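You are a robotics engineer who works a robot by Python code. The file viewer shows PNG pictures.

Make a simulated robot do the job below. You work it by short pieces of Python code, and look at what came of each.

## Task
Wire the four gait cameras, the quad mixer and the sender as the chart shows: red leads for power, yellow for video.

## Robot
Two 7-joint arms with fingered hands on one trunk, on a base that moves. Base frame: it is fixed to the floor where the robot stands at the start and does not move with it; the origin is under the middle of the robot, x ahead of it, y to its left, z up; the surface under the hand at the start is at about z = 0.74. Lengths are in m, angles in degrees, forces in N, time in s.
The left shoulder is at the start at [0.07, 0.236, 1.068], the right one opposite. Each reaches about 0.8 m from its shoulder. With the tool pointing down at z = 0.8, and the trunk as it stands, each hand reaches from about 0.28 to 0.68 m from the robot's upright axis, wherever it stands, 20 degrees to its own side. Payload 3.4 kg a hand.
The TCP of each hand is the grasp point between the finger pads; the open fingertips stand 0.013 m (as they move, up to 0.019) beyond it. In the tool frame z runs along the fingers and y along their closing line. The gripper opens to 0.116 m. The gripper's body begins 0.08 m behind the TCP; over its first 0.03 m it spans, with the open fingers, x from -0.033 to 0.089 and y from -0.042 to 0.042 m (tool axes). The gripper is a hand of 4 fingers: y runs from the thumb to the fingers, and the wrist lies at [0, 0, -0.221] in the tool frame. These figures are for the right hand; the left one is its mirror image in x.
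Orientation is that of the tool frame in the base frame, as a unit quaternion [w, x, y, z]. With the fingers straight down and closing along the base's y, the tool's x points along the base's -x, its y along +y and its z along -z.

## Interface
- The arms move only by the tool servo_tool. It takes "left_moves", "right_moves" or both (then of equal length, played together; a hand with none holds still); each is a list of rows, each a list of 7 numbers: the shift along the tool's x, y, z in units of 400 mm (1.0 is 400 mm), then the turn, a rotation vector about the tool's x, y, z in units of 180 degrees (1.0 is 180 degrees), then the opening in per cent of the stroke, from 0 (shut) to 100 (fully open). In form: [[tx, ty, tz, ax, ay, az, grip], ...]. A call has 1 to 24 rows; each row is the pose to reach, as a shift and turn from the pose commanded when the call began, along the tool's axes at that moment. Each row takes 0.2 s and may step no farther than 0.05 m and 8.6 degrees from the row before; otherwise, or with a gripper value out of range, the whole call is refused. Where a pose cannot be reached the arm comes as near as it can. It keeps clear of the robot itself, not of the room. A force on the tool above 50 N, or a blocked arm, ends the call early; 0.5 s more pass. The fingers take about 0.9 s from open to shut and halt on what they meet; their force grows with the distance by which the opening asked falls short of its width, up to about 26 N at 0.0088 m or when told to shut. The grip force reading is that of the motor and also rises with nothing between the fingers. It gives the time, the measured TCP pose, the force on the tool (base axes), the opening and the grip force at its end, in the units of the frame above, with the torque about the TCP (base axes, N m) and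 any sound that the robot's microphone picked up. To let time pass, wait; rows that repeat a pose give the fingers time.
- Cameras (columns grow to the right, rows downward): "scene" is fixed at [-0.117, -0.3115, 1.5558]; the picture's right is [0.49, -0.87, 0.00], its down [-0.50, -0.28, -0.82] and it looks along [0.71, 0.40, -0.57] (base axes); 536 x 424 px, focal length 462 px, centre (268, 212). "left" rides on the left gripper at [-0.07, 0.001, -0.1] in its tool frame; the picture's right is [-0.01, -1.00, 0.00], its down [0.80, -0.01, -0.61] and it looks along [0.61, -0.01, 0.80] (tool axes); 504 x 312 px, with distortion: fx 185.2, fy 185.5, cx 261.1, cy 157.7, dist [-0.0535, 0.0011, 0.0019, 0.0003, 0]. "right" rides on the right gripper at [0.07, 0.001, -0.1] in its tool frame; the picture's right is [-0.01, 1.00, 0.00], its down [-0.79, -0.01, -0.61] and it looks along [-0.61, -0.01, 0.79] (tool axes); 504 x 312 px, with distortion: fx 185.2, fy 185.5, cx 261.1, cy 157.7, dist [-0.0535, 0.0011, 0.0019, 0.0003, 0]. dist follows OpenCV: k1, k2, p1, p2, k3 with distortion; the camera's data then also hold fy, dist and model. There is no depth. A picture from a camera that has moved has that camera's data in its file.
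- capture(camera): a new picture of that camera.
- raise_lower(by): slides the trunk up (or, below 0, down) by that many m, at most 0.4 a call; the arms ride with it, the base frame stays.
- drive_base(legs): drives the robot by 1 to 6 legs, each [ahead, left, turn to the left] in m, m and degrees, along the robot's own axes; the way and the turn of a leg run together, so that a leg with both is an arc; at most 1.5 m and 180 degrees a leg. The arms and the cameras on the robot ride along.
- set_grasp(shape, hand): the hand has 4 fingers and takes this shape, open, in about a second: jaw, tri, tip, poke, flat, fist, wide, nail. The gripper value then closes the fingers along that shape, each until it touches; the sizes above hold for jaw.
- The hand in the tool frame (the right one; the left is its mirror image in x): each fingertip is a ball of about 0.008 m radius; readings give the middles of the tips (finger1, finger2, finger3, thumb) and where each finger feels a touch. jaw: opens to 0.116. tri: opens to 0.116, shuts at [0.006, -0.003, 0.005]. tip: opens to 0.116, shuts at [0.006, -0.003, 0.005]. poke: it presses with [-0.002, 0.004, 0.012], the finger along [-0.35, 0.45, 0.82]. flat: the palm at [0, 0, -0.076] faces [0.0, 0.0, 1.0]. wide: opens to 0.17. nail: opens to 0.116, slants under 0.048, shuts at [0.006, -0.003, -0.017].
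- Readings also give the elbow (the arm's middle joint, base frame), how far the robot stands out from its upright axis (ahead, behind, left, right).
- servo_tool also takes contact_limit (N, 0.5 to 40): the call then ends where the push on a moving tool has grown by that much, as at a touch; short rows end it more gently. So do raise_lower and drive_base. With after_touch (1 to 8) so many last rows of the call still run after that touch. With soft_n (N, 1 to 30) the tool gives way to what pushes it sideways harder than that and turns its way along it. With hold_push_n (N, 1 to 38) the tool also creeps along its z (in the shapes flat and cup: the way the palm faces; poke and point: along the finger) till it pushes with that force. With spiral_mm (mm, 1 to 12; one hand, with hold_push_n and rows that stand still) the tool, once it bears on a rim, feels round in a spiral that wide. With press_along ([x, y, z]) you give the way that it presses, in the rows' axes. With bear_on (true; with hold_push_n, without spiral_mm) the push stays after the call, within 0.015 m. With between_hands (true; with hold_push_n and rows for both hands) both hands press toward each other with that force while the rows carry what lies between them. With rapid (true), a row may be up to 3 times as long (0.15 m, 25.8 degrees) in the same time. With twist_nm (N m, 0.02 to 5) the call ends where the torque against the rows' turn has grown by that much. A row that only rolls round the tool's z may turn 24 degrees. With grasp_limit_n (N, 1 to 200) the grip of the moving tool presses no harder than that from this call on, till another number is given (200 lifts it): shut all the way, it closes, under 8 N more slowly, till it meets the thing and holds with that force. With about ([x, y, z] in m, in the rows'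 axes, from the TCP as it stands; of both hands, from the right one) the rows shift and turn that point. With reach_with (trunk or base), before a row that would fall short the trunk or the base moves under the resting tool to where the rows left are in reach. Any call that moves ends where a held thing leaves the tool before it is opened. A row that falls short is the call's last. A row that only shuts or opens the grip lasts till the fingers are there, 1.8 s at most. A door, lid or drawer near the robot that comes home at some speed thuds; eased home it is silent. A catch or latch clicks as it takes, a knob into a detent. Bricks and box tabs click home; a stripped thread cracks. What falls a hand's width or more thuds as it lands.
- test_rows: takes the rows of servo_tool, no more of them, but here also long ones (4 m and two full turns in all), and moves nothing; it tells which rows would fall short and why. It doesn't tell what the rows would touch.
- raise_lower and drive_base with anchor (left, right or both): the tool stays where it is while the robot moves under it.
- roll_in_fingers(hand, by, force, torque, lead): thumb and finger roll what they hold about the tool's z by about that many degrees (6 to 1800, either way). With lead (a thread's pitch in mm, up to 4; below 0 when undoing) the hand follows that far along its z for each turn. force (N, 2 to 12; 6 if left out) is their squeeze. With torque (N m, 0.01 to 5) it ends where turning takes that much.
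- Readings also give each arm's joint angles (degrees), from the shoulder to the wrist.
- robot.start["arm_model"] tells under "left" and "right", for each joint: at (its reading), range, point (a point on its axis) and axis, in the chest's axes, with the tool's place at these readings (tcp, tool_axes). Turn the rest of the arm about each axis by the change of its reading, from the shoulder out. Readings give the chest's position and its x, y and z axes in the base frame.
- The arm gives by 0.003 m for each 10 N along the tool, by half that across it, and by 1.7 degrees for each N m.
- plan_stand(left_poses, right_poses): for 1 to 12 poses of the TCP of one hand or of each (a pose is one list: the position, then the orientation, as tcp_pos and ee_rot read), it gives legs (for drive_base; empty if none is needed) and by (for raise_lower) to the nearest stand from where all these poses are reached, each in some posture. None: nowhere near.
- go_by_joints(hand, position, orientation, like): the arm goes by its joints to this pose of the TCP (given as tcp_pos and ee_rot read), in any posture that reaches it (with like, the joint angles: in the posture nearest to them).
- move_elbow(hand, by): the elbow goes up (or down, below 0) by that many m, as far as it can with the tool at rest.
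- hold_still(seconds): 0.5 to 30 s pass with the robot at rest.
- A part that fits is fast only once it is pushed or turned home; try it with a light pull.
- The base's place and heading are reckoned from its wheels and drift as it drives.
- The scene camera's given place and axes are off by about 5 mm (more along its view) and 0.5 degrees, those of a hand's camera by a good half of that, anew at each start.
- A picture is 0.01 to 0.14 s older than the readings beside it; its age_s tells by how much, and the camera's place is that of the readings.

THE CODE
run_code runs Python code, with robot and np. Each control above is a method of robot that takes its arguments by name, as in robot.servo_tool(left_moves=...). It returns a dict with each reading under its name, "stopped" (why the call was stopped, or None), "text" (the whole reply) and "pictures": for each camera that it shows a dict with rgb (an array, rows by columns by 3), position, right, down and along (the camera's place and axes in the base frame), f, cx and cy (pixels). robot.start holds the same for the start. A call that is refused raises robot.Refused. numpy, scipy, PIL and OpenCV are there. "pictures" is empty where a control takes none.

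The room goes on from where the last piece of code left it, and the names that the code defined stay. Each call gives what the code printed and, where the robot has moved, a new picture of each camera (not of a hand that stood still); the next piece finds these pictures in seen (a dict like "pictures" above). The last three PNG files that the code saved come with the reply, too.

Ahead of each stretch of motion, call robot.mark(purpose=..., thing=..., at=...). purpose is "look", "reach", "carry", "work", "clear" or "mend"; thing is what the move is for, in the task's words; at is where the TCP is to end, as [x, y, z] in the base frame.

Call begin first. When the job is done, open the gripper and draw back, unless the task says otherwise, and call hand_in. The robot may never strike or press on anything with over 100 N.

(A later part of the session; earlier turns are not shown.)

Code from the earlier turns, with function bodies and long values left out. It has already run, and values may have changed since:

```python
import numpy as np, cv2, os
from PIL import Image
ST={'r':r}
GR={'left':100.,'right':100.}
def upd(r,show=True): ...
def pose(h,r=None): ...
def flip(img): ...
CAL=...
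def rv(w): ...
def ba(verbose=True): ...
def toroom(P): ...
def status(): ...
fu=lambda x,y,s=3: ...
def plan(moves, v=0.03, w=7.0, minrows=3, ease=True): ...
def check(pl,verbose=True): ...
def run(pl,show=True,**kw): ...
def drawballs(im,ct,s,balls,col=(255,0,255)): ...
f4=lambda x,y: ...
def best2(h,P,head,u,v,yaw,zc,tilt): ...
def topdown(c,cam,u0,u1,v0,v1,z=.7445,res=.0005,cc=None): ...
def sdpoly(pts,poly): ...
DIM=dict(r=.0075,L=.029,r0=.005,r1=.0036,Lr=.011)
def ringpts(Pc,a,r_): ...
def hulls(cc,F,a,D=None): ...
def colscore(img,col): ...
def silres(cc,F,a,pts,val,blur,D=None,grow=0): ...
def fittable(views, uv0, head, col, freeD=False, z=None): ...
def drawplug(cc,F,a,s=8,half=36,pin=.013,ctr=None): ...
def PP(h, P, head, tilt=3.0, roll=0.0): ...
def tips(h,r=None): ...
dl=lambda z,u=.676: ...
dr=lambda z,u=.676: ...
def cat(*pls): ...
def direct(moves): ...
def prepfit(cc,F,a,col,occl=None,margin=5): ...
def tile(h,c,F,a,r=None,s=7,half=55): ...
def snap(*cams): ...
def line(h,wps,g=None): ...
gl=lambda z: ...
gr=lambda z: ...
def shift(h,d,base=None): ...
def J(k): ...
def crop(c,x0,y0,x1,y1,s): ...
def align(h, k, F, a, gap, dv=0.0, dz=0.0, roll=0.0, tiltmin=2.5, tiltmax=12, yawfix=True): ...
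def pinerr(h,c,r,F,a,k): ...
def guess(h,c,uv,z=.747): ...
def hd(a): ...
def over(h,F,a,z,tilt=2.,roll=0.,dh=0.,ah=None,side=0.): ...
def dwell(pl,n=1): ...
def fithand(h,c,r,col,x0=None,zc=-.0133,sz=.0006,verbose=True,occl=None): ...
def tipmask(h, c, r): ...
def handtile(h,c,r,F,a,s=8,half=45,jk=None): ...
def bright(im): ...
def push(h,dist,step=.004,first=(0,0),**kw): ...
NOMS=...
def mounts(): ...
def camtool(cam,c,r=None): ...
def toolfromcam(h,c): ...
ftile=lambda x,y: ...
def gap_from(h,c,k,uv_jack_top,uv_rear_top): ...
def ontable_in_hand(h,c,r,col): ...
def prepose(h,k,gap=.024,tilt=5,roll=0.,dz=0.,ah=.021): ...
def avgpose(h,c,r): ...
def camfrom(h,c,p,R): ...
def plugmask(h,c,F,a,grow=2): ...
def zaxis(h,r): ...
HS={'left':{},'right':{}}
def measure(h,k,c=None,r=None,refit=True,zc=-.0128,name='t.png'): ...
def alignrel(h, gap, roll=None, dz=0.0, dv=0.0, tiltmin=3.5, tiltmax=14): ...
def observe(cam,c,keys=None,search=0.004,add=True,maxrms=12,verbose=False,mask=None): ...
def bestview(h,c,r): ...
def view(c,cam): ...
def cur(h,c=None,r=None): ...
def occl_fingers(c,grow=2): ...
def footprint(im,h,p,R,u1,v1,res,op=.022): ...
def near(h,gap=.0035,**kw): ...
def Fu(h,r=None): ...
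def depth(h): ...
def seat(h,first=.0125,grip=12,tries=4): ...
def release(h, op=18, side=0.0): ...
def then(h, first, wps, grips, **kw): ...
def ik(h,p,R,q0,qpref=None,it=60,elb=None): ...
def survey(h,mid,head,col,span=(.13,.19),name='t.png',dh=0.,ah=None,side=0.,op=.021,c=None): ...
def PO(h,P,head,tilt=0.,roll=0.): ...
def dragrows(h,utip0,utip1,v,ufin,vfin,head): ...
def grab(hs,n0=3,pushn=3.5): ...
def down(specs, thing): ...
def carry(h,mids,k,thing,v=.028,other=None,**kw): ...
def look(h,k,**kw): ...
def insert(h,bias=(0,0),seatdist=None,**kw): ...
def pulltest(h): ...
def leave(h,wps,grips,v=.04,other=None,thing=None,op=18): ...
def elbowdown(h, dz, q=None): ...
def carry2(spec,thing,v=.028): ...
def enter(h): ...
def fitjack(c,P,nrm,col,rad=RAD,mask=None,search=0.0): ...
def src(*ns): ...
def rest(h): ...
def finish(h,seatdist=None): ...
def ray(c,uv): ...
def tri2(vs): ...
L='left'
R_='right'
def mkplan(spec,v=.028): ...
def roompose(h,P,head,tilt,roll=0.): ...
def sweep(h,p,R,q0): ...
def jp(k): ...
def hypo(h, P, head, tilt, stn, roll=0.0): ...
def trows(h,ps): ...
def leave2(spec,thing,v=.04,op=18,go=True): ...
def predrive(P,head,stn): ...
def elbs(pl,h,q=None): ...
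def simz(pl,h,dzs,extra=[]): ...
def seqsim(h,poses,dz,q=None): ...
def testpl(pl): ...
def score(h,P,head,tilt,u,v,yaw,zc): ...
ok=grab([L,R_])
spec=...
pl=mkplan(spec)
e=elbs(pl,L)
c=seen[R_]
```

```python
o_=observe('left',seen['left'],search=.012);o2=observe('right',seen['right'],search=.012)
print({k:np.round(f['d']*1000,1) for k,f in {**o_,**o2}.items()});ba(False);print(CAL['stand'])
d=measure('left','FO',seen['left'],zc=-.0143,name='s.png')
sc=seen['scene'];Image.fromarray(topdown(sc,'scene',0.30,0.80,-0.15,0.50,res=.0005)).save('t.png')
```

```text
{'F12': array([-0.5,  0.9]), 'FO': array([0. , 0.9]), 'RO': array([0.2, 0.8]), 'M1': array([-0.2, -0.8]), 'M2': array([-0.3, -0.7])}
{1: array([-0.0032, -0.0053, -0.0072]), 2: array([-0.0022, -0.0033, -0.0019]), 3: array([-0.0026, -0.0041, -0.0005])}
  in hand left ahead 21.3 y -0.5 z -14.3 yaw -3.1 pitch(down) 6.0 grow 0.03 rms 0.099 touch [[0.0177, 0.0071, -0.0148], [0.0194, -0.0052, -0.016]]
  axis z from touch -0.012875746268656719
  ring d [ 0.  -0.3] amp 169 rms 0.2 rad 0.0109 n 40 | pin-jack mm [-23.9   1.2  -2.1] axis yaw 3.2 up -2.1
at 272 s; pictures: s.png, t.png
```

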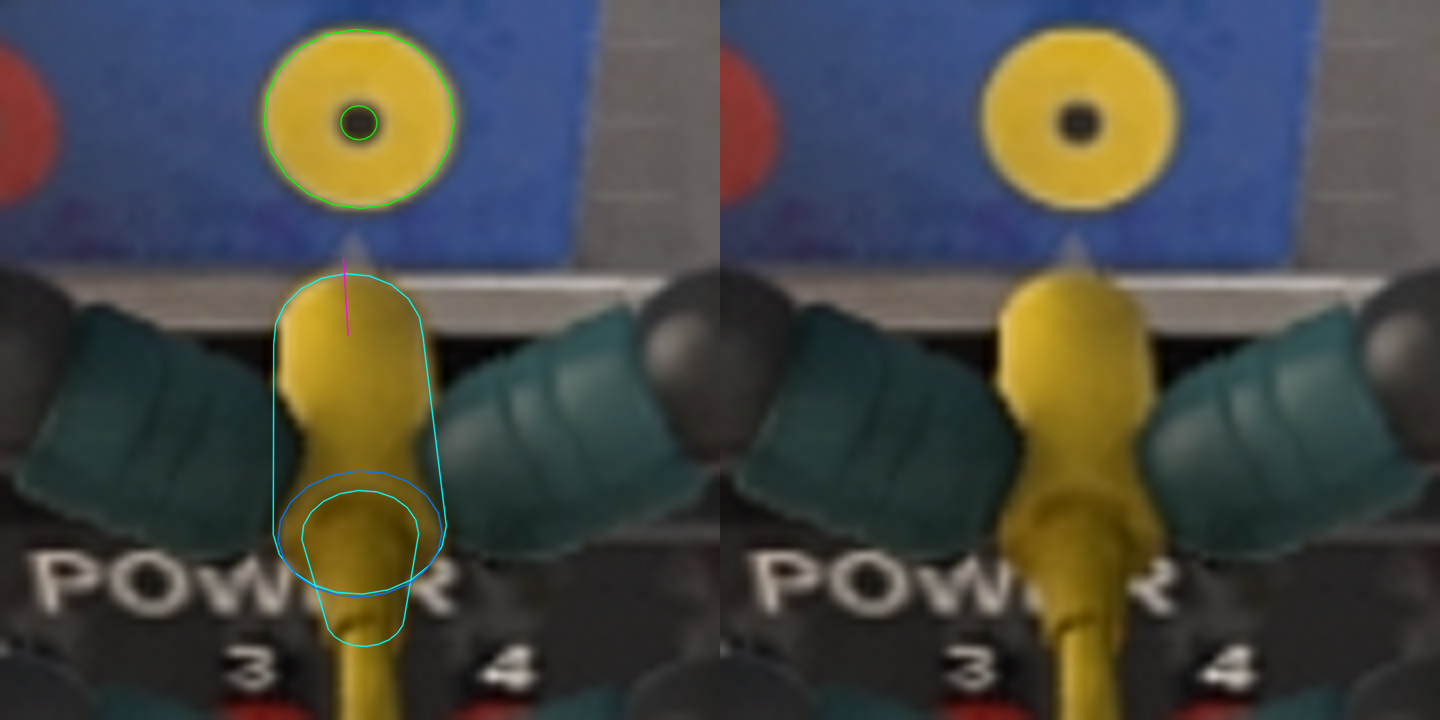

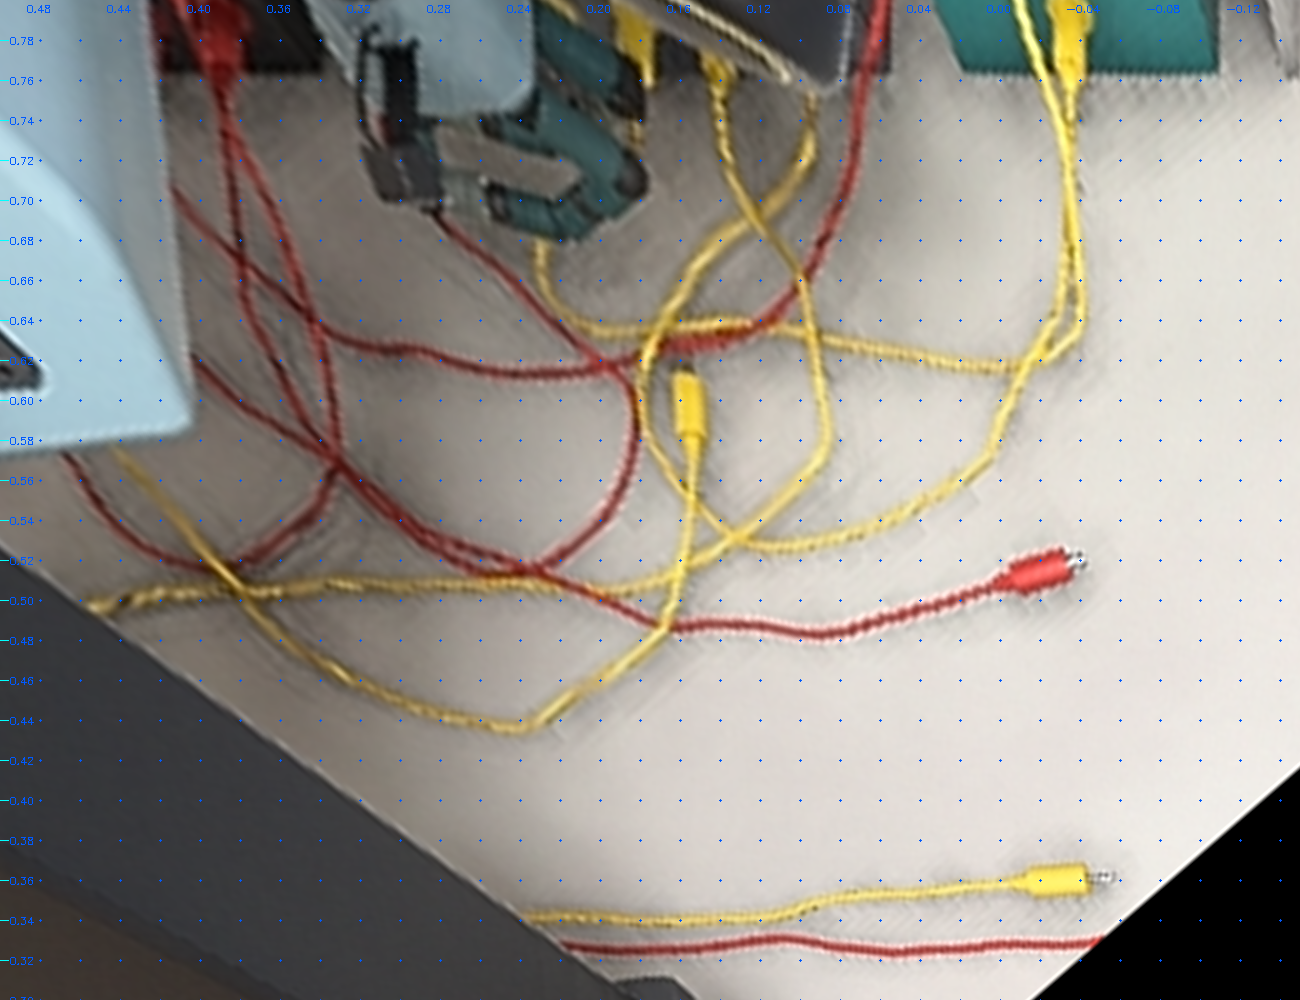

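```python
def yawfix(h,deg):
    # turn the in-hand estimate about the body's middle; + is to the room's left
    S_=HS[h];c_=S_['F']-S_['a']*DIM['L']/2;a=rv(np.array([0,0,-np.radians(deg)]))@S_['a'];S_['a']=a;S_['F']=c_+a*DIM['L']/2
yawfix(L,-1.8)
d=measure('left','FO',seen['left'],refit=False,name='s.png')
assert abs(d[1])<.0008
ok=insert('left',bias=(.0001,-.0003));print(ok);status()
```

```text
ring d [ 0.  -0.3] amp 169 rms 0.2 rad 0.0109 n 40 | pin-jack mm [-23.9   0.3  -2.1] axis yaw 1.4 up -2.1
  ring d [0.6 0.1] amp 113 rms 0.2 rad 0.0109 n 32 | pin-jack mm [-3.1 -1.5 -1.4] axis yaw -0.2 up -0.1
  enter: depth 3.3 F [-3.   0.3 -0.5] gf 5.2 stopped in row 5 (left hand): the force  None
did not enter
False
t 275.7 stopped: stopped in row 5 (left hand): the force on the tool changed by as much as was asked; the commanded pose now lies on the row's line, as far along as the tool got | base [0.3158, 0.1257, -3.3] chest [0.3188, 0.1284, 1.2985] {'left_touch': [None, [0.018, 0.0071, -0.0168], [0.0191, -0.0062, -0.016], None], "left joints allow a turn about the tool's z of": [120.0, -190.0], 'stopped in row 5 (left hand)': "the force on the tool changed by as much as was asked; the commanded pose now lies on the row's line, as far along as the tool got"}
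  left uvz [0.7193 0.4352 0.8614] q [ 22  31 -39  96  35 -89 -63] elb [0.418 0.565 1.082] F [-3.   0.3 -0.5] open 0.0 gf 5.2
  right uvz [0.6922 0.209  0.7528] q [ 27   6 -62  68  22 -79 -29] elb [ 0.519 -0.03   1.061] F [ 0.8 -0.1  0.3] open 0.0 gf 5.4
at 276 s; pictures: scene, left, s.png, a.png
```

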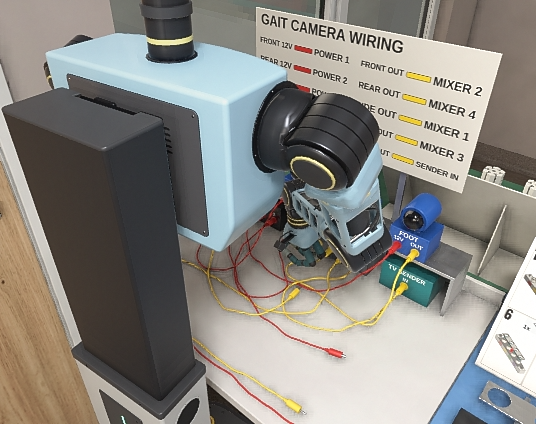

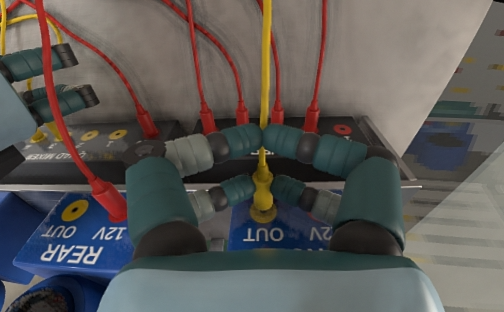

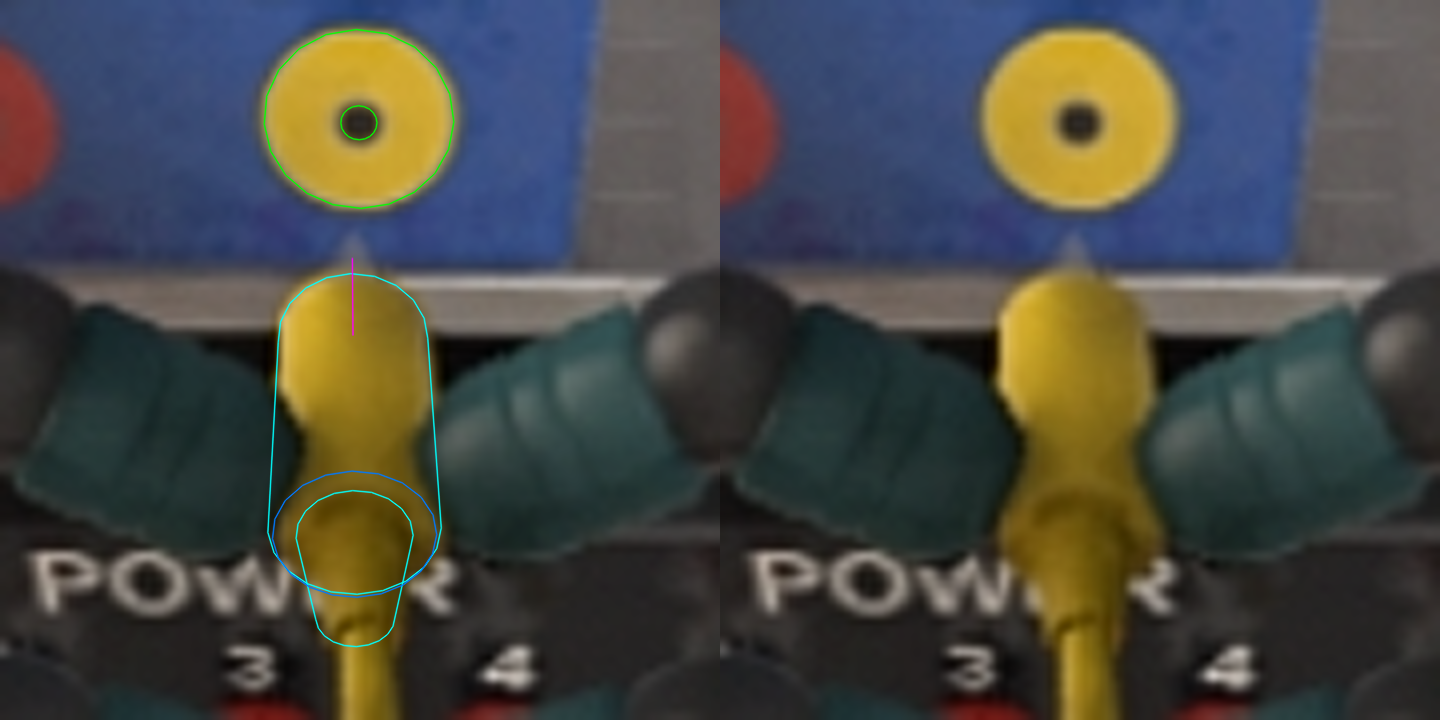

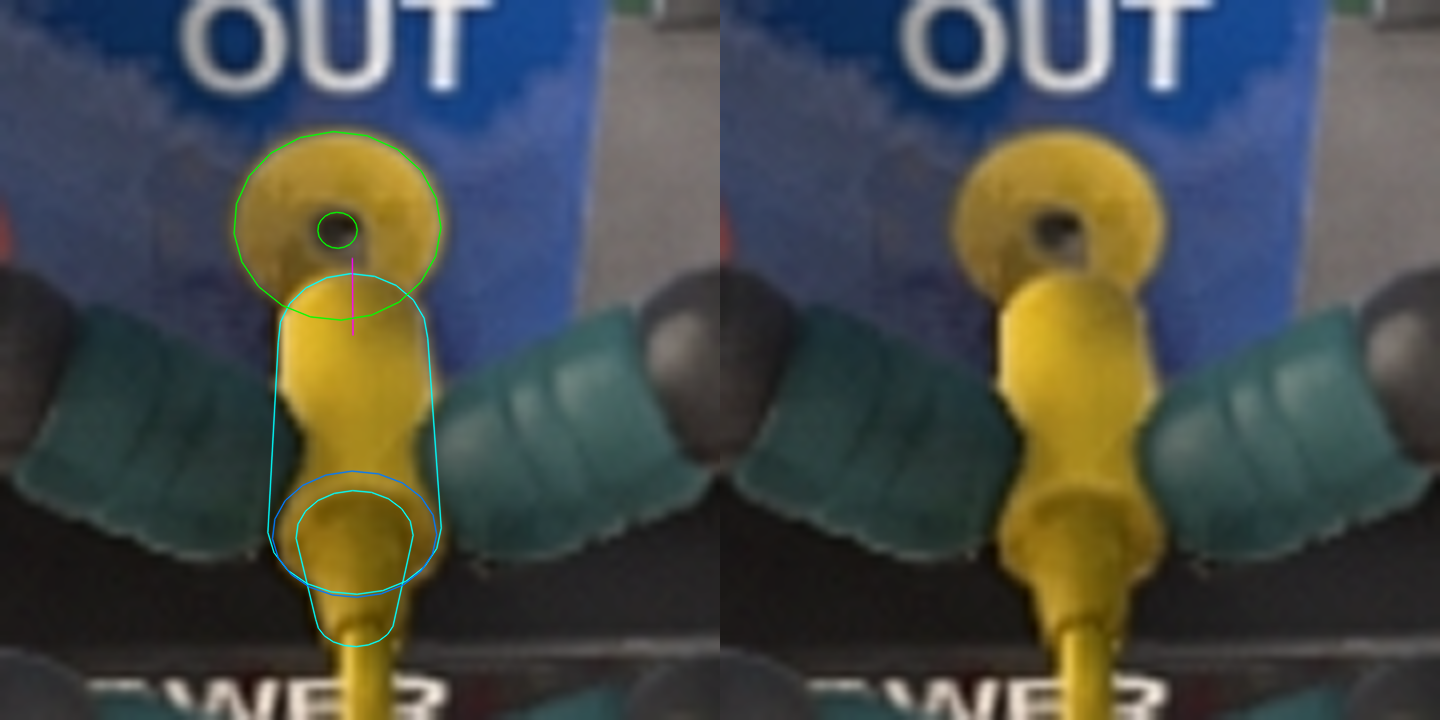

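```python
c=seen[L]
Image.fromarray(np.hstack([bright(crop(HS[L]['c'],233,170,293,235,12)),bright(crop(c,233,170,293,235,12))])).save('t.png')
p0=HS[L]['p0'];dd=measure(L,'FO',c,refit=False,name='s.png');print(dd)
```

```text
ring d [0.6 0.1] amp 69 rms 0.2 rad 0.0108 n 25 | pin-jack mm [ 3.1  0.5 -0.3] axis yaw -0.2 up 0.1
[ 0.0031  0.0005 -0.0003]
at 276 s; pictures: t.png, s.png
```

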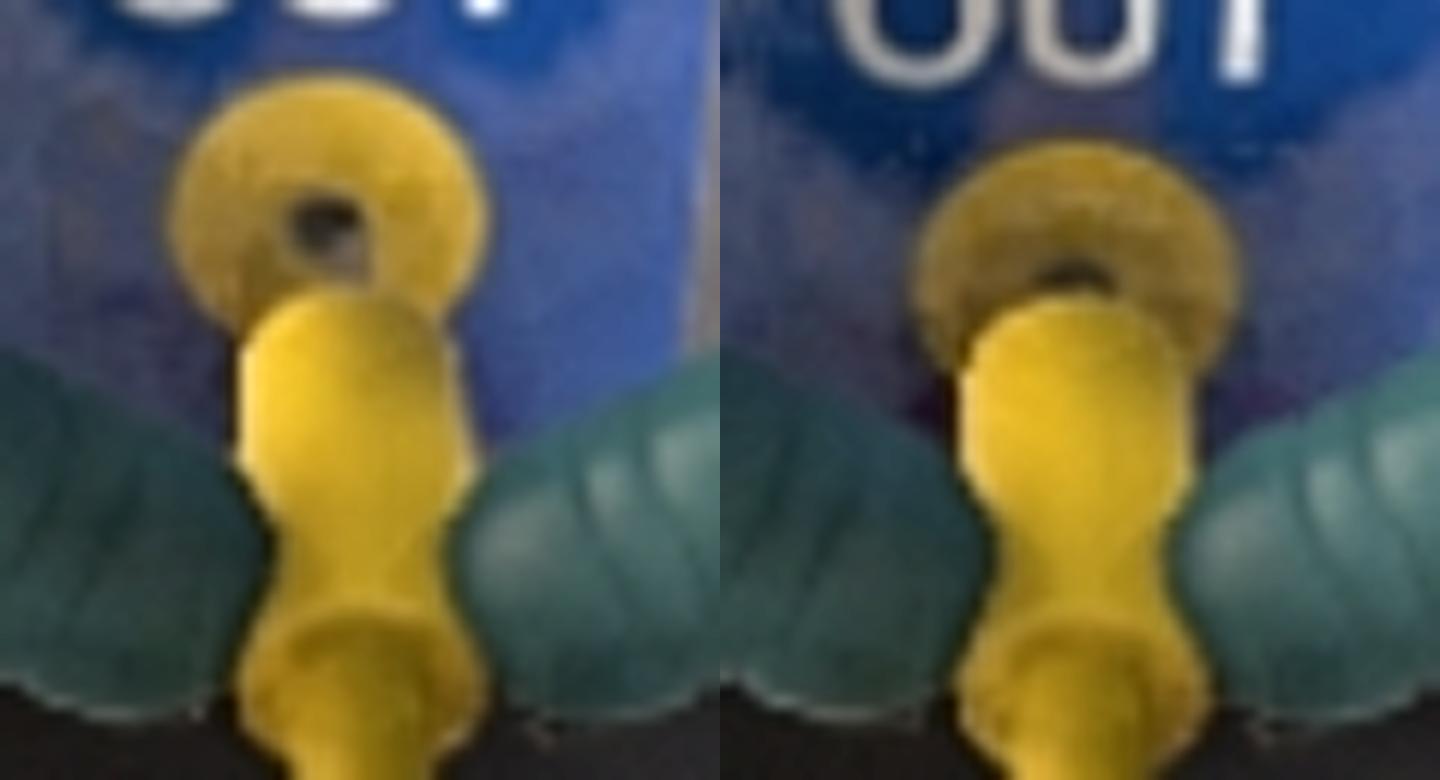

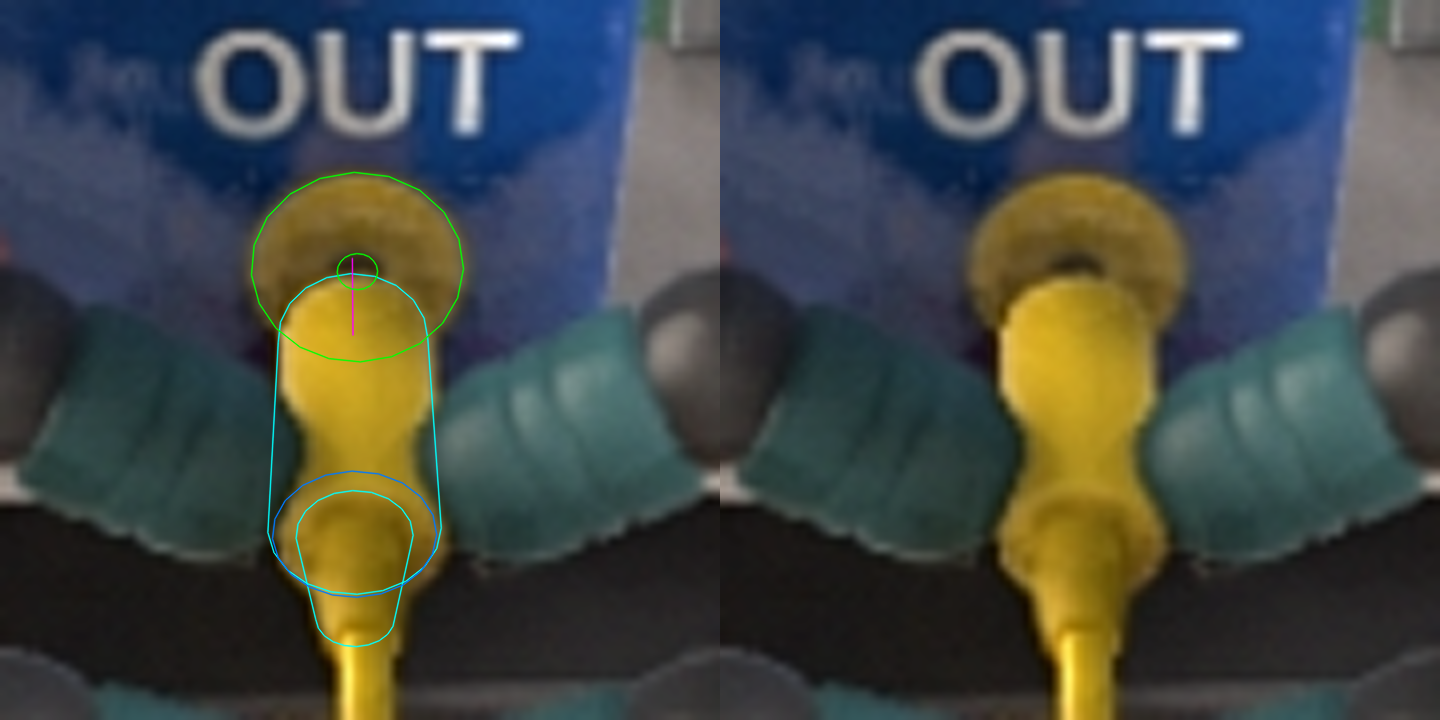

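```python
HS[L]['p0']=pose(L)[0]
robot.mark(purpose="work",thing="push the plug into FRONT OUT",at=[float(x) for x in shift(L,(.011,0,0))[0]])
ok=rest(L);print(ok);status()
```

```text
went [11.6 -1.   1.7] F [-16.3  -0.1   2.7] M [-0.07, -0.33, -0.04] gf 11.8 |  {'left_touch': [None, [0.0179, 0.0071, -0.0158], [0.0197, -0.0064, -0.0167], None], 'heard': 'snap'}
  seat: depth 14.7
  pull 8.1 mm -> -1.8 N None
  pull 10.1 mm -> 4.2 N None
True
t 279.1 stopped: None | base [0.3159, 0.1257, -3.3] chest [0.3196, 0.1275, 1.2978] {'left_touch': [None, [0.0181, 0.0075, -0.0163], [0.0187, -0.0071, -0.0171], None], "left joints allow a turn about the tool's z of": [120.0, -190.0]}
  left uvz [0.7285 0.4362 0.864 ] q [ 24  30 -39  94  35 -89 -64] elb [0.424 0.56  1.082] F [ 4.2 -0.5  1.9] open 0.0 gf 11.5
  right uvz [0.6924 0.2094 0.752 ] q [ 27   6 -62  68  22 -79 -29] elb [ 0.521 -0.028  1.06 ] F [-0.2  0.4 -0.5] open 0.0 gf 4.8
at 279 s; pictures: scene, left, a.png
```

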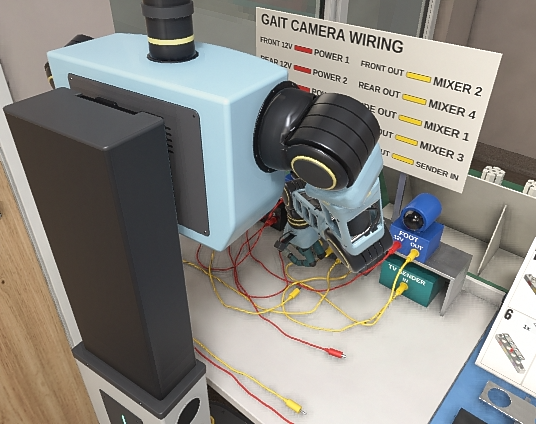

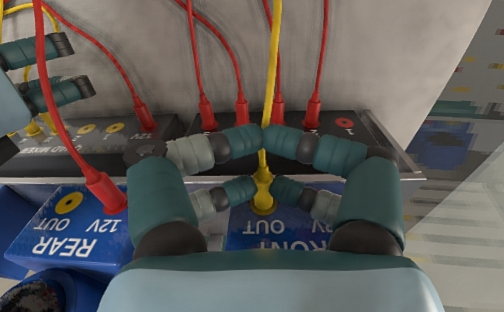

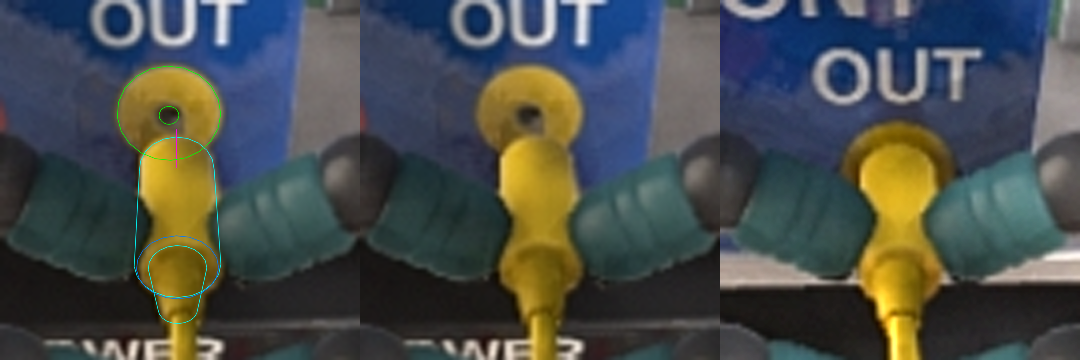

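```python
sc=seen['scene'];Ff,af=fittable([('scene',sc)],(0.597,0.155),3,'y')
wl=[PP(L,(.705,.445,.908),6,3),PP(L,(.58,.485,.87),42,1),PP(L,(.44,.545,.818),82,0),PP(L,(.364,.575,.788),92,0)]
wr=[PP(R_,(.695,.207,.797),0,3,-1),PP(R_,(.635,.178,.803),2,1),PP(R_,(.593,.158,.788),3,0)]
pL=then(L,release(L,18),wl,[20]*4,v=.04);n_=len(pL[L][0])
pR=plan({R_:(wr,[8,18,20])},v=.02,minrows=10);pR=dwell(pR,n_-len(pR[R_][0]));pl={**pL,**pR}
print(check(pl));e=elbs(pl,L);print(e[::3],e[-1]);testpl(pl)
```

```text
plug mid (0.5932, 0.1532) head 2.9 grow 0.32 rms 0.163 []
  sim left 20 rows end q [-62  29  13 121  28 -61   0] margins [  4  52 108  18 126  17 108] err 0.0000 elbow v 0.53..0.60 zmin 1.08
  sim right 20 rows end q [ 12  24 -65 101  21 -85 -22] margins [ 78  30  82  43 140  28 144] err 0.0000 elbow v -0.12..-0.03 zmin 1.05
False
[[0.428 0.56  1.083]
 [0.424 0.568 1.086]
 [0.377 0.585 1.082]
 [0.313 0.595 1.084]
 [0.249 0.6   1.101]
 [0.187 0.589 1.126]
 [0.128 0.563 1.167]] [0.112 0.534 1.162]
every row is in reach
at 279 s; pictures: scene
```

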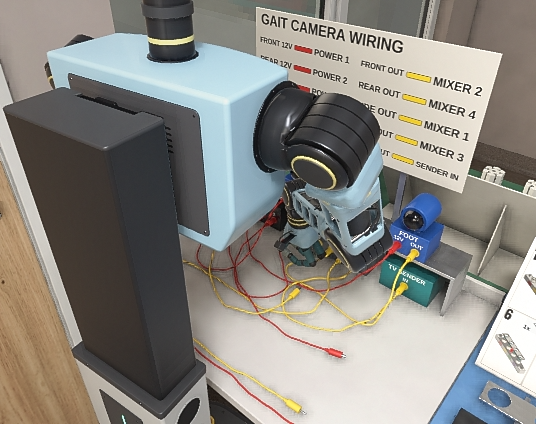

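```python
wl=[PP(L,(.70,.435,.906),6,3),PP(L,(.57,.445,.862),45,1),PP(L,(.435,.505,.812),84,0),PP(L,(.364,.575,.786),92,0)]
pL=then(L,release(L,18),wl,[20]*4,v=.04);n_=len(pL[L][0])
pR=plan({R_:(wr,[8,18,20])},v=.02,minrows=10);pR=dwell(pR,n_-len(pR[R_][0]));pl={**pL,**pR}
ok=check(pl);e=elbs(pl,L);print(e[::3],e[-1]);assert ok and testpl(pl)
robot.mark(purpose="mend",thing="fallen plug of the FRONT OUT lead",at=[float(x) for x in wr[-1][0]]);run(pl)
```

```text
sim left 20 rows end q [-62  30  12 120  28 -60   1] margins [  4  53 108  16 127  17 108] err 0.0000 elbow v 0.54..0.58 zmin 1.07
  sim right 20 rows end q [ 12  24 -65 101  21 -85 -22] margins [ 78  30  82  43 140  28 144] err 0.0000 elbow v -0.12..-0.03 zmin 1.05
[[0.428 0.56  1.083]
 [0.424 0.568 1.086]
 [0.375 0.578 1.076]
 [0.315 0.578 1.071]
 [0.249 0.576 1.082]
 [0.182 0.573 1.116]
 [0.134 0.577 1.173]] [0.114 0.539 1.163]
every row is in reach
t 283.7 stopped: None | base [0.3157, 0.1257, -3.3] chest [0.3169, 0.1293, 1.2979] {"left joints allow a turn about the tool's z of": [230.0, -130.0], "right joints allow a turn about the tool's z of": [160.0, -200.0]}
  left uvz [0.3607 0.5533 0.7679] q [-64  39   8 120  29 -56  10] elb [0.129 0.576 1.185] F [-0.9 -0.3  0.5] open 0.0228 gf 0.0
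  right uvz [0.5735 0.1572 0.7724] q [ 12  24 -64 101  21 -85 -22] elb [ 0.464 -0.127  1.048] F [0.3 0.7 0.5] open 0.0225 gf 0.0
  miss left [-4.  -2.8 -1.1] mm [-0.3  0.2  0. ]
  miss right [-0.5  0.2  1.4] mm [-0.1 -0.  -0. ]
at 284 s; pictures: scene, right, left
```

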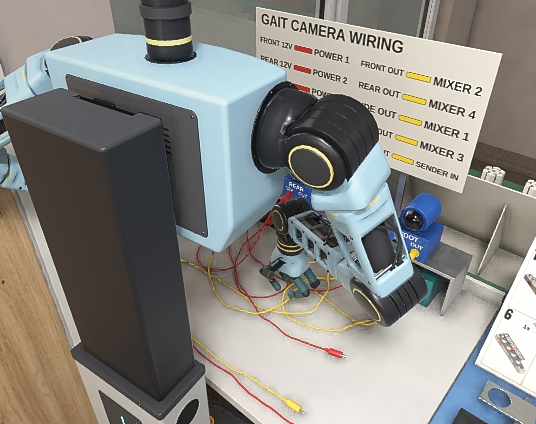

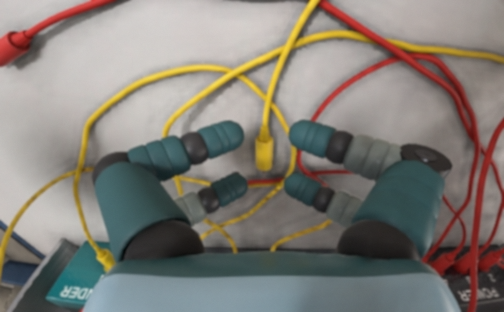

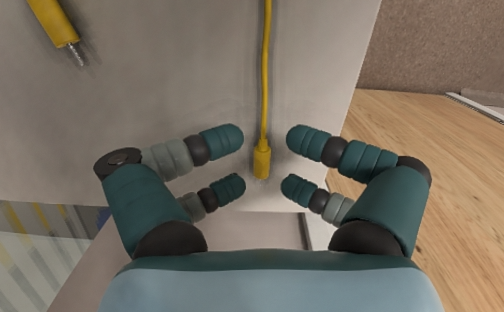

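```python
cr=robot.capture(camera='right')['pictures']['right']
F,a=survey('right',guess('right',cur('right',cr),(264,155))[:2],3,'y',c=cr,name='t.png',span=(.10,.13))
Image.fromarray(bright(crop(cr,150,0,400,260,5))).save('s.png')
```

```text
plug mid (0.5958, 0.1582) head 2.2 grow 0.05 rms 0.068 []
at 284 s; pictures: t.png, s.png
```

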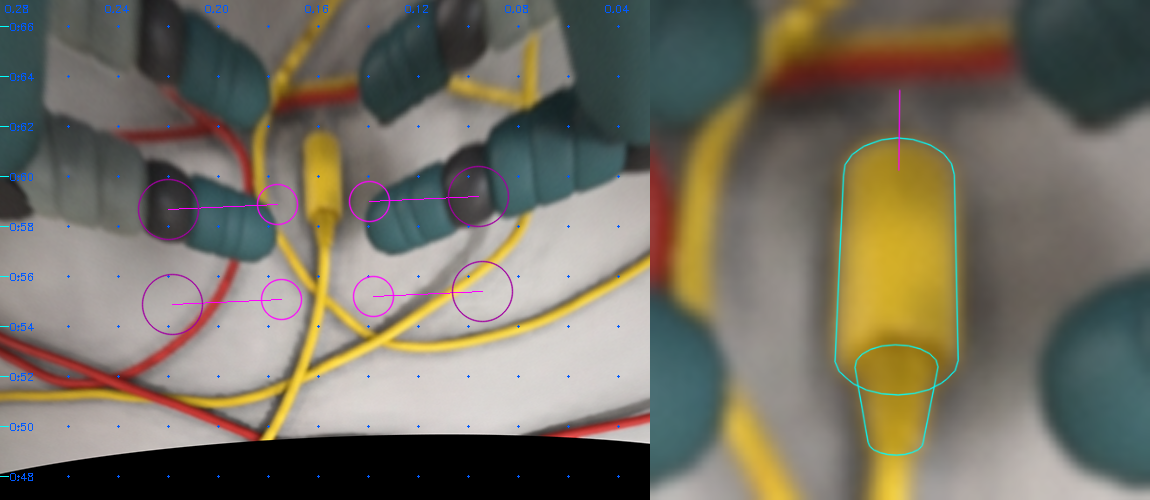

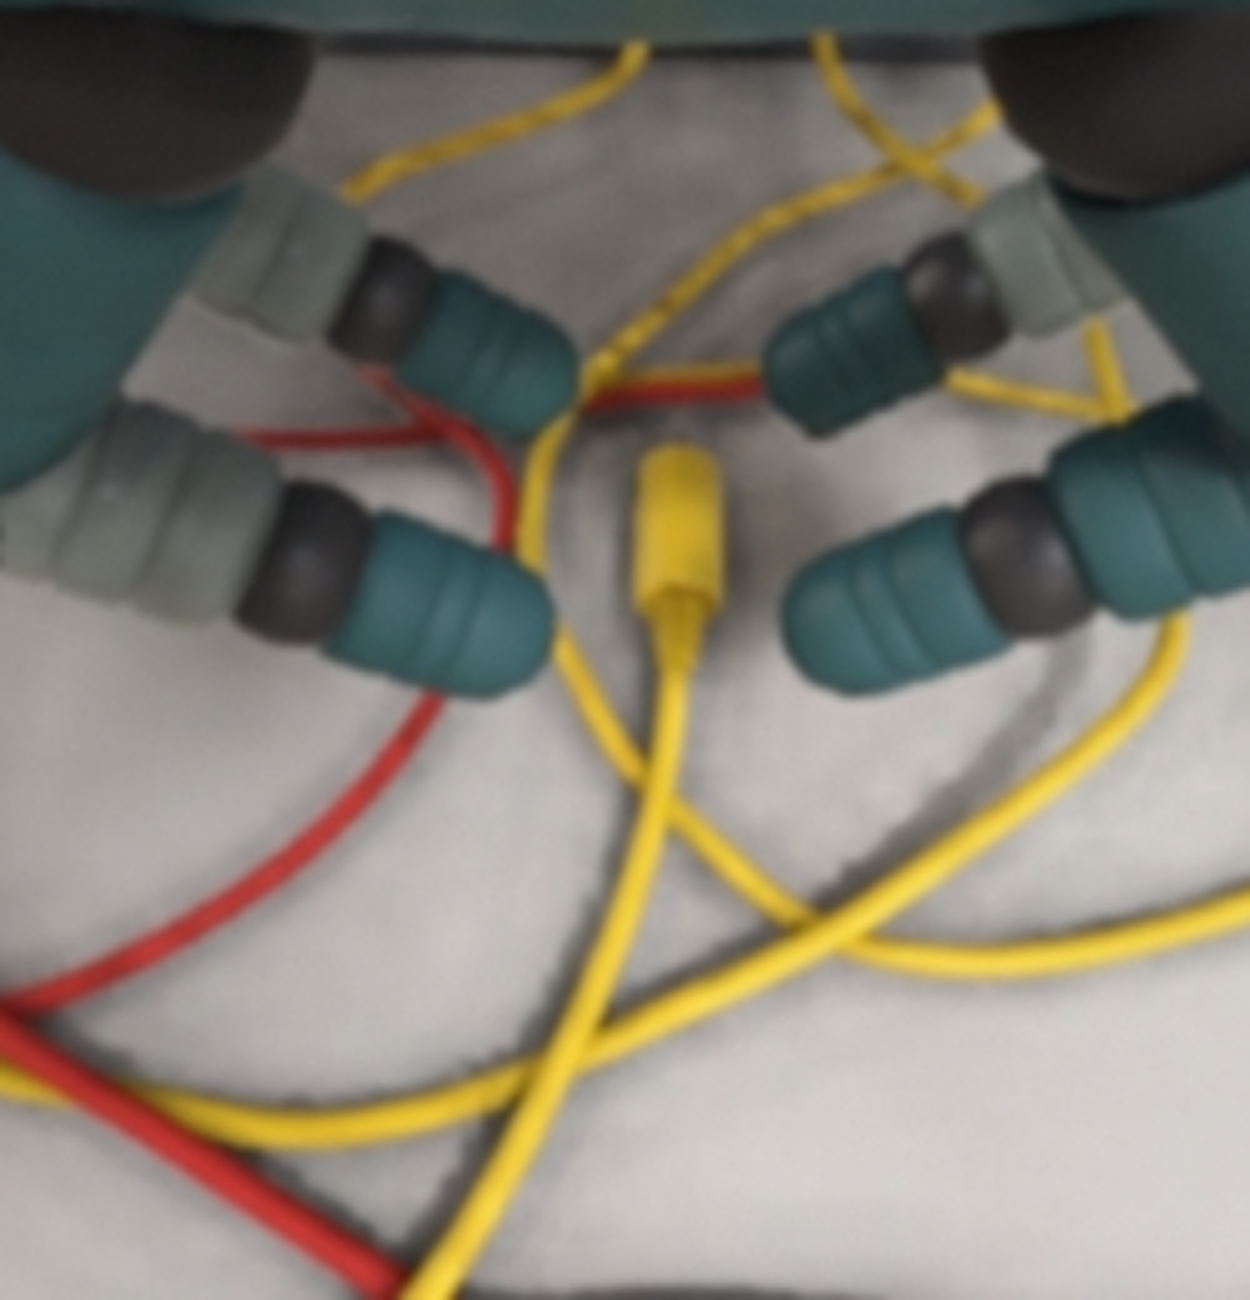

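```python
def grab(hs,n0=4,pushn=3.5):
    a={h+'_moves':[[0,0,0,0,0,0,GR[h]]]*n0+[[0,0,0,0,0,0,0]]*2 for h in hs}
    r=upd(robot.servo_tool(**a,hold_push_n=pushn,grasp_limit_n=5),False);ok=True
    for h in hs:
        GR[h]=0.;tz=tips(h)[:,2];za=zaxis(h,r);y=np.array(r[h+'_fingertips'])[:,1];print(' ',h,'tips z',tz,'y',y,'ysum %.1f'%((y[1]-y[2])*1000),'F',r[h+'_contact_force'],'gf',r[h+'_grasp_force'],'open',r[h+'_opening'],'zaxis',za,r.get(h+'_touch'),r['stopped'],r['time'])
        ok&=(za is not None) and tz[1:3].mean()<.7515 and r[h+'_grasp_force']>3.5 and y[1]-y[2]>.0233
    return ok
h=R_;F,a=HS[h]['tF'],HS[h]['ta']
wps=[over(h,F,a,.771,-5,side=-.002),over(h,F,a,.7518,-7,side=-.003)]
pl=plan({h:(wps,[19,19])},v=.016);assert check(pl)
seqsim(h,[('spot',PP(h,(.585,.245,.765),0,0)),('down',PP(h,(.585,.245,.749),0,0))],0)
assert testpl({h:([wps[1],PP(h,(.585,.2,.77),0,0),PP(h,(.585,.245,.765),0,0),PP(h,(.585,.245,.748),0,0)],[19]*4)})
robot.mark(purpose="mend",thing="fallen plug of the FRONT OUT lead",at=[float(x) for x in wps[-1][0]]);run(pl)
print(tips(h));ok=grab([h]);print(ok)
```

```text
sim right 4 rows end q [ 13  21 -63  90  28 -82 -28] margins [ 79  44  83  45 136  30 144] err 0.0000 elbow v -0.12..-0.11 zmin 1.04
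  spot  [ 15   6 -68  82  17 -82 -18] min margin [ 78  29  79  43 142  30 149] err 0.0000 [ 0.47 -0.04  1.04]
  down  [ 15   5 -68  78  16 -79 -19] min margin [ 81  28  79  62 147  33 153] err 0.0000 [ 0.46 -0.03  1.04]
every row is in reach
t 285.0 stopped: None | base [0.3157, 0.1257, -3.3] chest [0.3169, 0.1293, 1.2979] {"right joints allow a turn about the tool's z of": [170.0, -180.0]}
  left uvz [0.3605 0.5532 0.7678] q [-64  39   8 121  29 -56  10] elb [0.129 0.576 1.185] F [ 0.5 -0.4 -0.2] open 0.0228 gf 0.0
  right uvz [0.569  0.1547 0.7366] q [ 13  21 -63  90  28 -82 -28] elb [ 0.466 -0.108  1.044] F [-0.1 -0.   0.2] open 0.0225 gf 0.0
  miss right [ 0.5  0.6 -0.6] mm [ 0.1 -0.1  0. ]
[[0.5517 0.1723 0.7562]
 [0.5891 0.1753 0.752 ]
 [0.5907 0.1368 0.7522]
 [0.5525 0.1349 0.7559]]
  right tips z [0.7517 0.7489 0.7486 0.7519] y [ 0.0068  0.0125 -0.0129 -0.0045] ysum 25.4 F [1.1, -1.4, 4.6] gf 4.6 open 0.0 zaxis -0.015599999999999996 [None, [-0.0179, 0.006, -0.0166], [-0.019, -0.0067, -0.0167], None] None 287.7
True
at 288 s; pictures: scene, right
```

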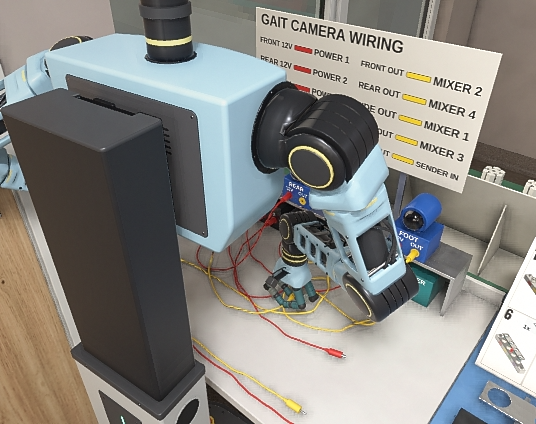

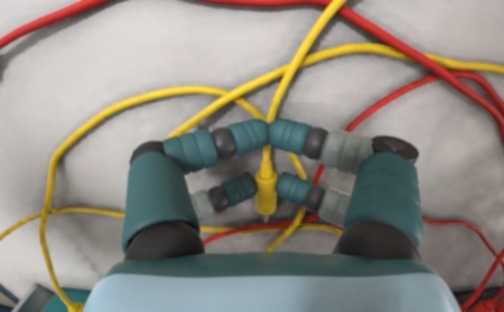

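```python
wps=[shift(h,(0,0,.012)),PP(h,(.589,.175,.772),2,-3),PP(h,(.588,.21,.775),0,0)]
pl=dwell(plan({h:line(h,wps)},v=.02));assert check(pl)
robot.mark(purpose="mend",thing="fallen plug of the FRONT OUT lead",at=[float(x) for x in wps[-1][0]]);run(pl)
```

```text
sim right 6 rows end q [ 14  13 -66  90  18 -84 -19] margins [ 79  36  81  50 136  31 145] err 0.0000 elbow v -0.11..-0.07 zmin 1.04
t 289.4 stopped: None | base [0.3157, 0.1257, -3.3] chest [0.3169, 0.1297, 1.2979] {'right_touch': [None, [-0.0191, 0.0067, -0.0166], [-0.0195, -0.0058, -0.0155], None], "right joints allow a turn about the tool's z of": [130.0, -200.0]}
  left uvz [0.3604 0.5534 0.7678] q [-64  39   8 121  29 -56  10] elb [0.129 0.576 1.185] F [ 0.8 -0.3  0.7] open 0.0228 gf 0.0
  right uvz [0.5708 0.2102 0.7573] q [ 14  13 -66  90  18 -84 -19] elb [ 0.466 -0.069  1.037] F [-0.4 -0.3 -0.2] open 0.0 gf 5.4
  miss right [ 1.8  0.2 -0.7] mm [0.1 0.  0.2]
at 289 s; pictures: scene, right
```

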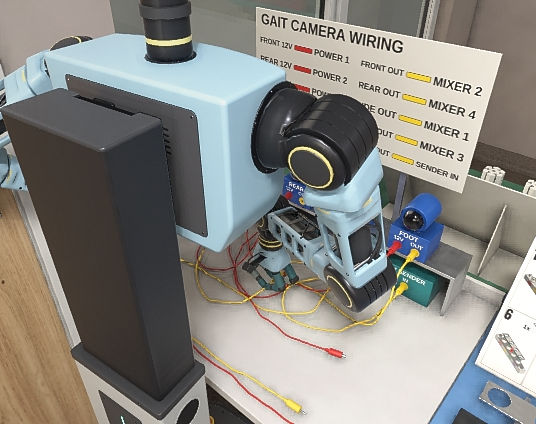

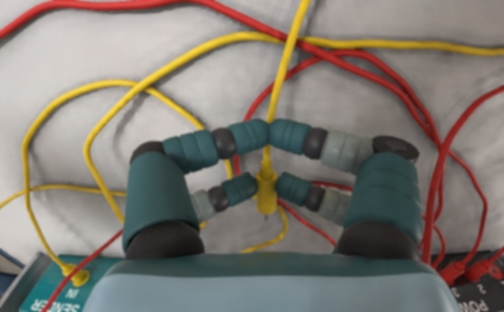

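```python
c=seen[h];r=ST['r']
F_,a_,x_=fithand(h,c,r,'y',zc=-.0143,occl=tipmask(h,c,r))
ct=camtool(h,c);cb=dict(ct);cb['rgb']=np.clip(c['rgb']*(215/np.percentile(c['rgb'][155:245,218:308],99)),0,255).astype(np.uint8)
im=flip(drawplug(cb,F_,a_,8,45,pin=.014,ctr=np.array([263,200.])))
Image.fromarray(np.hstack([im,crop(cb,218,155,308,245,8)])).save('t.png');print(r['right_fingertips'])
```

```text
in hand right ahead 21.8 y 1.1 z -14.3 yaw 0.9 pitch(down) -1.9 grow 0.02 rms 0.161 touch [[-0.0191, 0.0067, -0.0166], [-0.0195, -0.0058, -0.0155]]
[[0.0192, 0.0075, -0.0158], [-0.0185, 0.0125, -0.0177], [-0.0198, -0.0129, -0.0177], [0.0191, -0.0036, -0.0162]]
at 289 s; pictures: t.png
```

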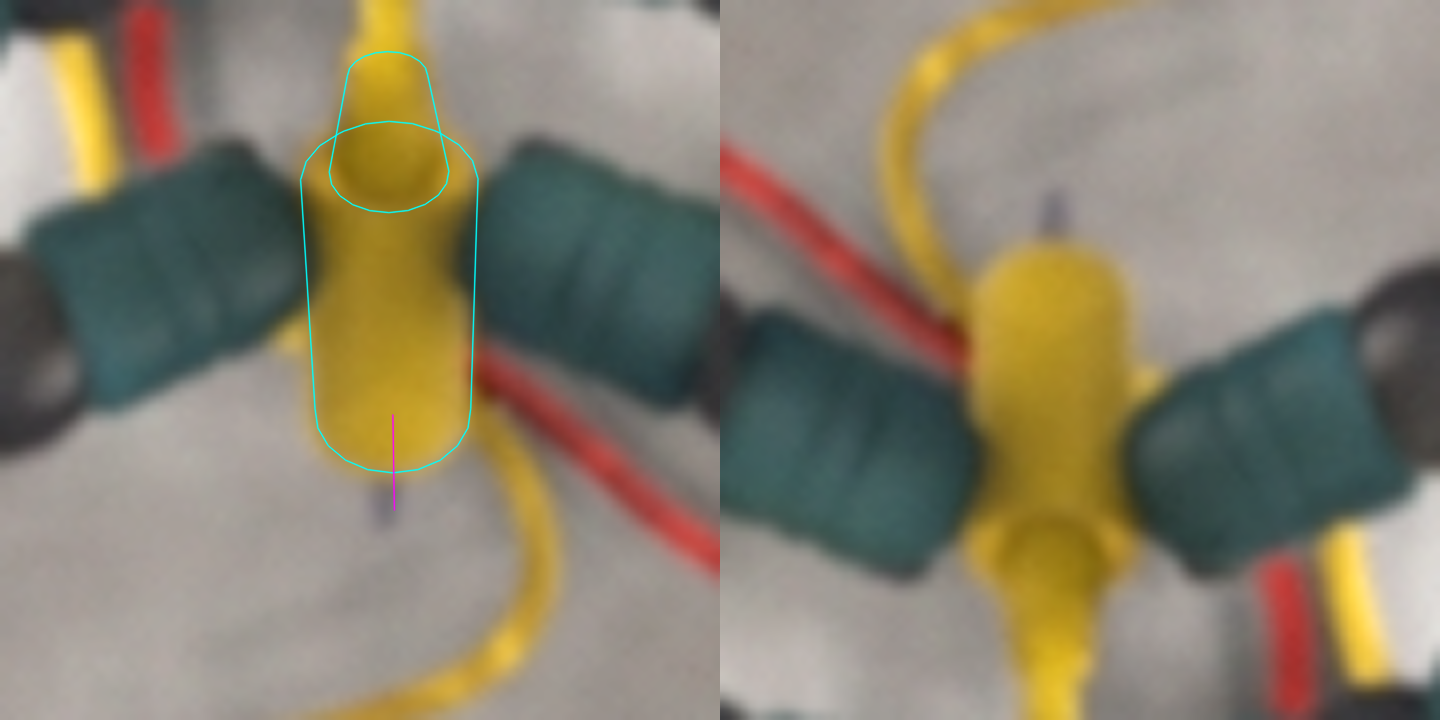

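```python
def maskpoly(polys):
    m=np.zeros((312,504),np.uint8)
    for P in polys:cv2.fillPoly(m,[np.round([(308-x/8-.5,245-y/8-.5) for x,y in P]).astype(np.int32)],1)
    return m>0
mk=maskpoly([[(120,80),(230,80),(240,230),(262,290),(262,400),(120,400)],[(400,340),(470,340),(470,420),(400,420)]])
F_,a_,x_=fithand(h,c,r,'y',zc=-.0143,occl=tipmask(h,c,r)|mk)
im=flip(flip(drawplug(cb,F_,a_,8,45,pin=.014,ctr=np.array([263,200.]))))
Image.fromarray(np.hstack([im,crop(cb,218,155,308,245,8)])).save('t.png');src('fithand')
```

```text
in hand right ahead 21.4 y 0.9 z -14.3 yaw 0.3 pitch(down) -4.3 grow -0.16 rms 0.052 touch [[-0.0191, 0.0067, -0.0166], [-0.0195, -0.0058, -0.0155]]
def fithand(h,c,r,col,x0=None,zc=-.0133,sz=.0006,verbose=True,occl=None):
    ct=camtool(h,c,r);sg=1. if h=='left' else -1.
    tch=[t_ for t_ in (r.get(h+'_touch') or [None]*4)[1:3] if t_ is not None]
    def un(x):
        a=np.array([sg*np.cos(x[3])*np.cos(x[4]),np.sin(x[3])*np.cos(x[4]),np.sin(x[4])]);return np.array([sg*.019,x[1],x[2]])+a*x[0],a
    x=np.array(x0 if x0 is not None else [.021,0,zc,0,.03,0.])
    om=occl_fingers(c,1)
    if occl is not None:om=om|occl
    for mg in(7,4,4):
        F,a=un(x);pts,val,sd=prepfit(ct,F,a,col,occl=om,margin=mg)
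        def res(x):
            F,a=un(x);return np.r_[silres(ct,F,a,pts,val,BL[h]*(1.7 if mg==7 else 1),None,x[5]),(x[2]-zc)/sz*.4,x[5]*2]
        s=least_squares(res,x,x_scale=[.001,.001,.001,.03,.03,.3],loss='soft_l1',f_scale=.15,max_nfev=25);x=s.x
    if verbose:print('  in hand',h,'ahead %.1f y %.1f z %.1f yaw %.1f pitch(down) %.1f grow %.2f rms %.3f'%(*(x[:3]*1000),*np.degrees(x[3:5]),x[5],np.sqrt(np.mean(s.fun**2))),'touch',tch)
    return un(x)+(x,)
at 289 s; pictures: t.png
```

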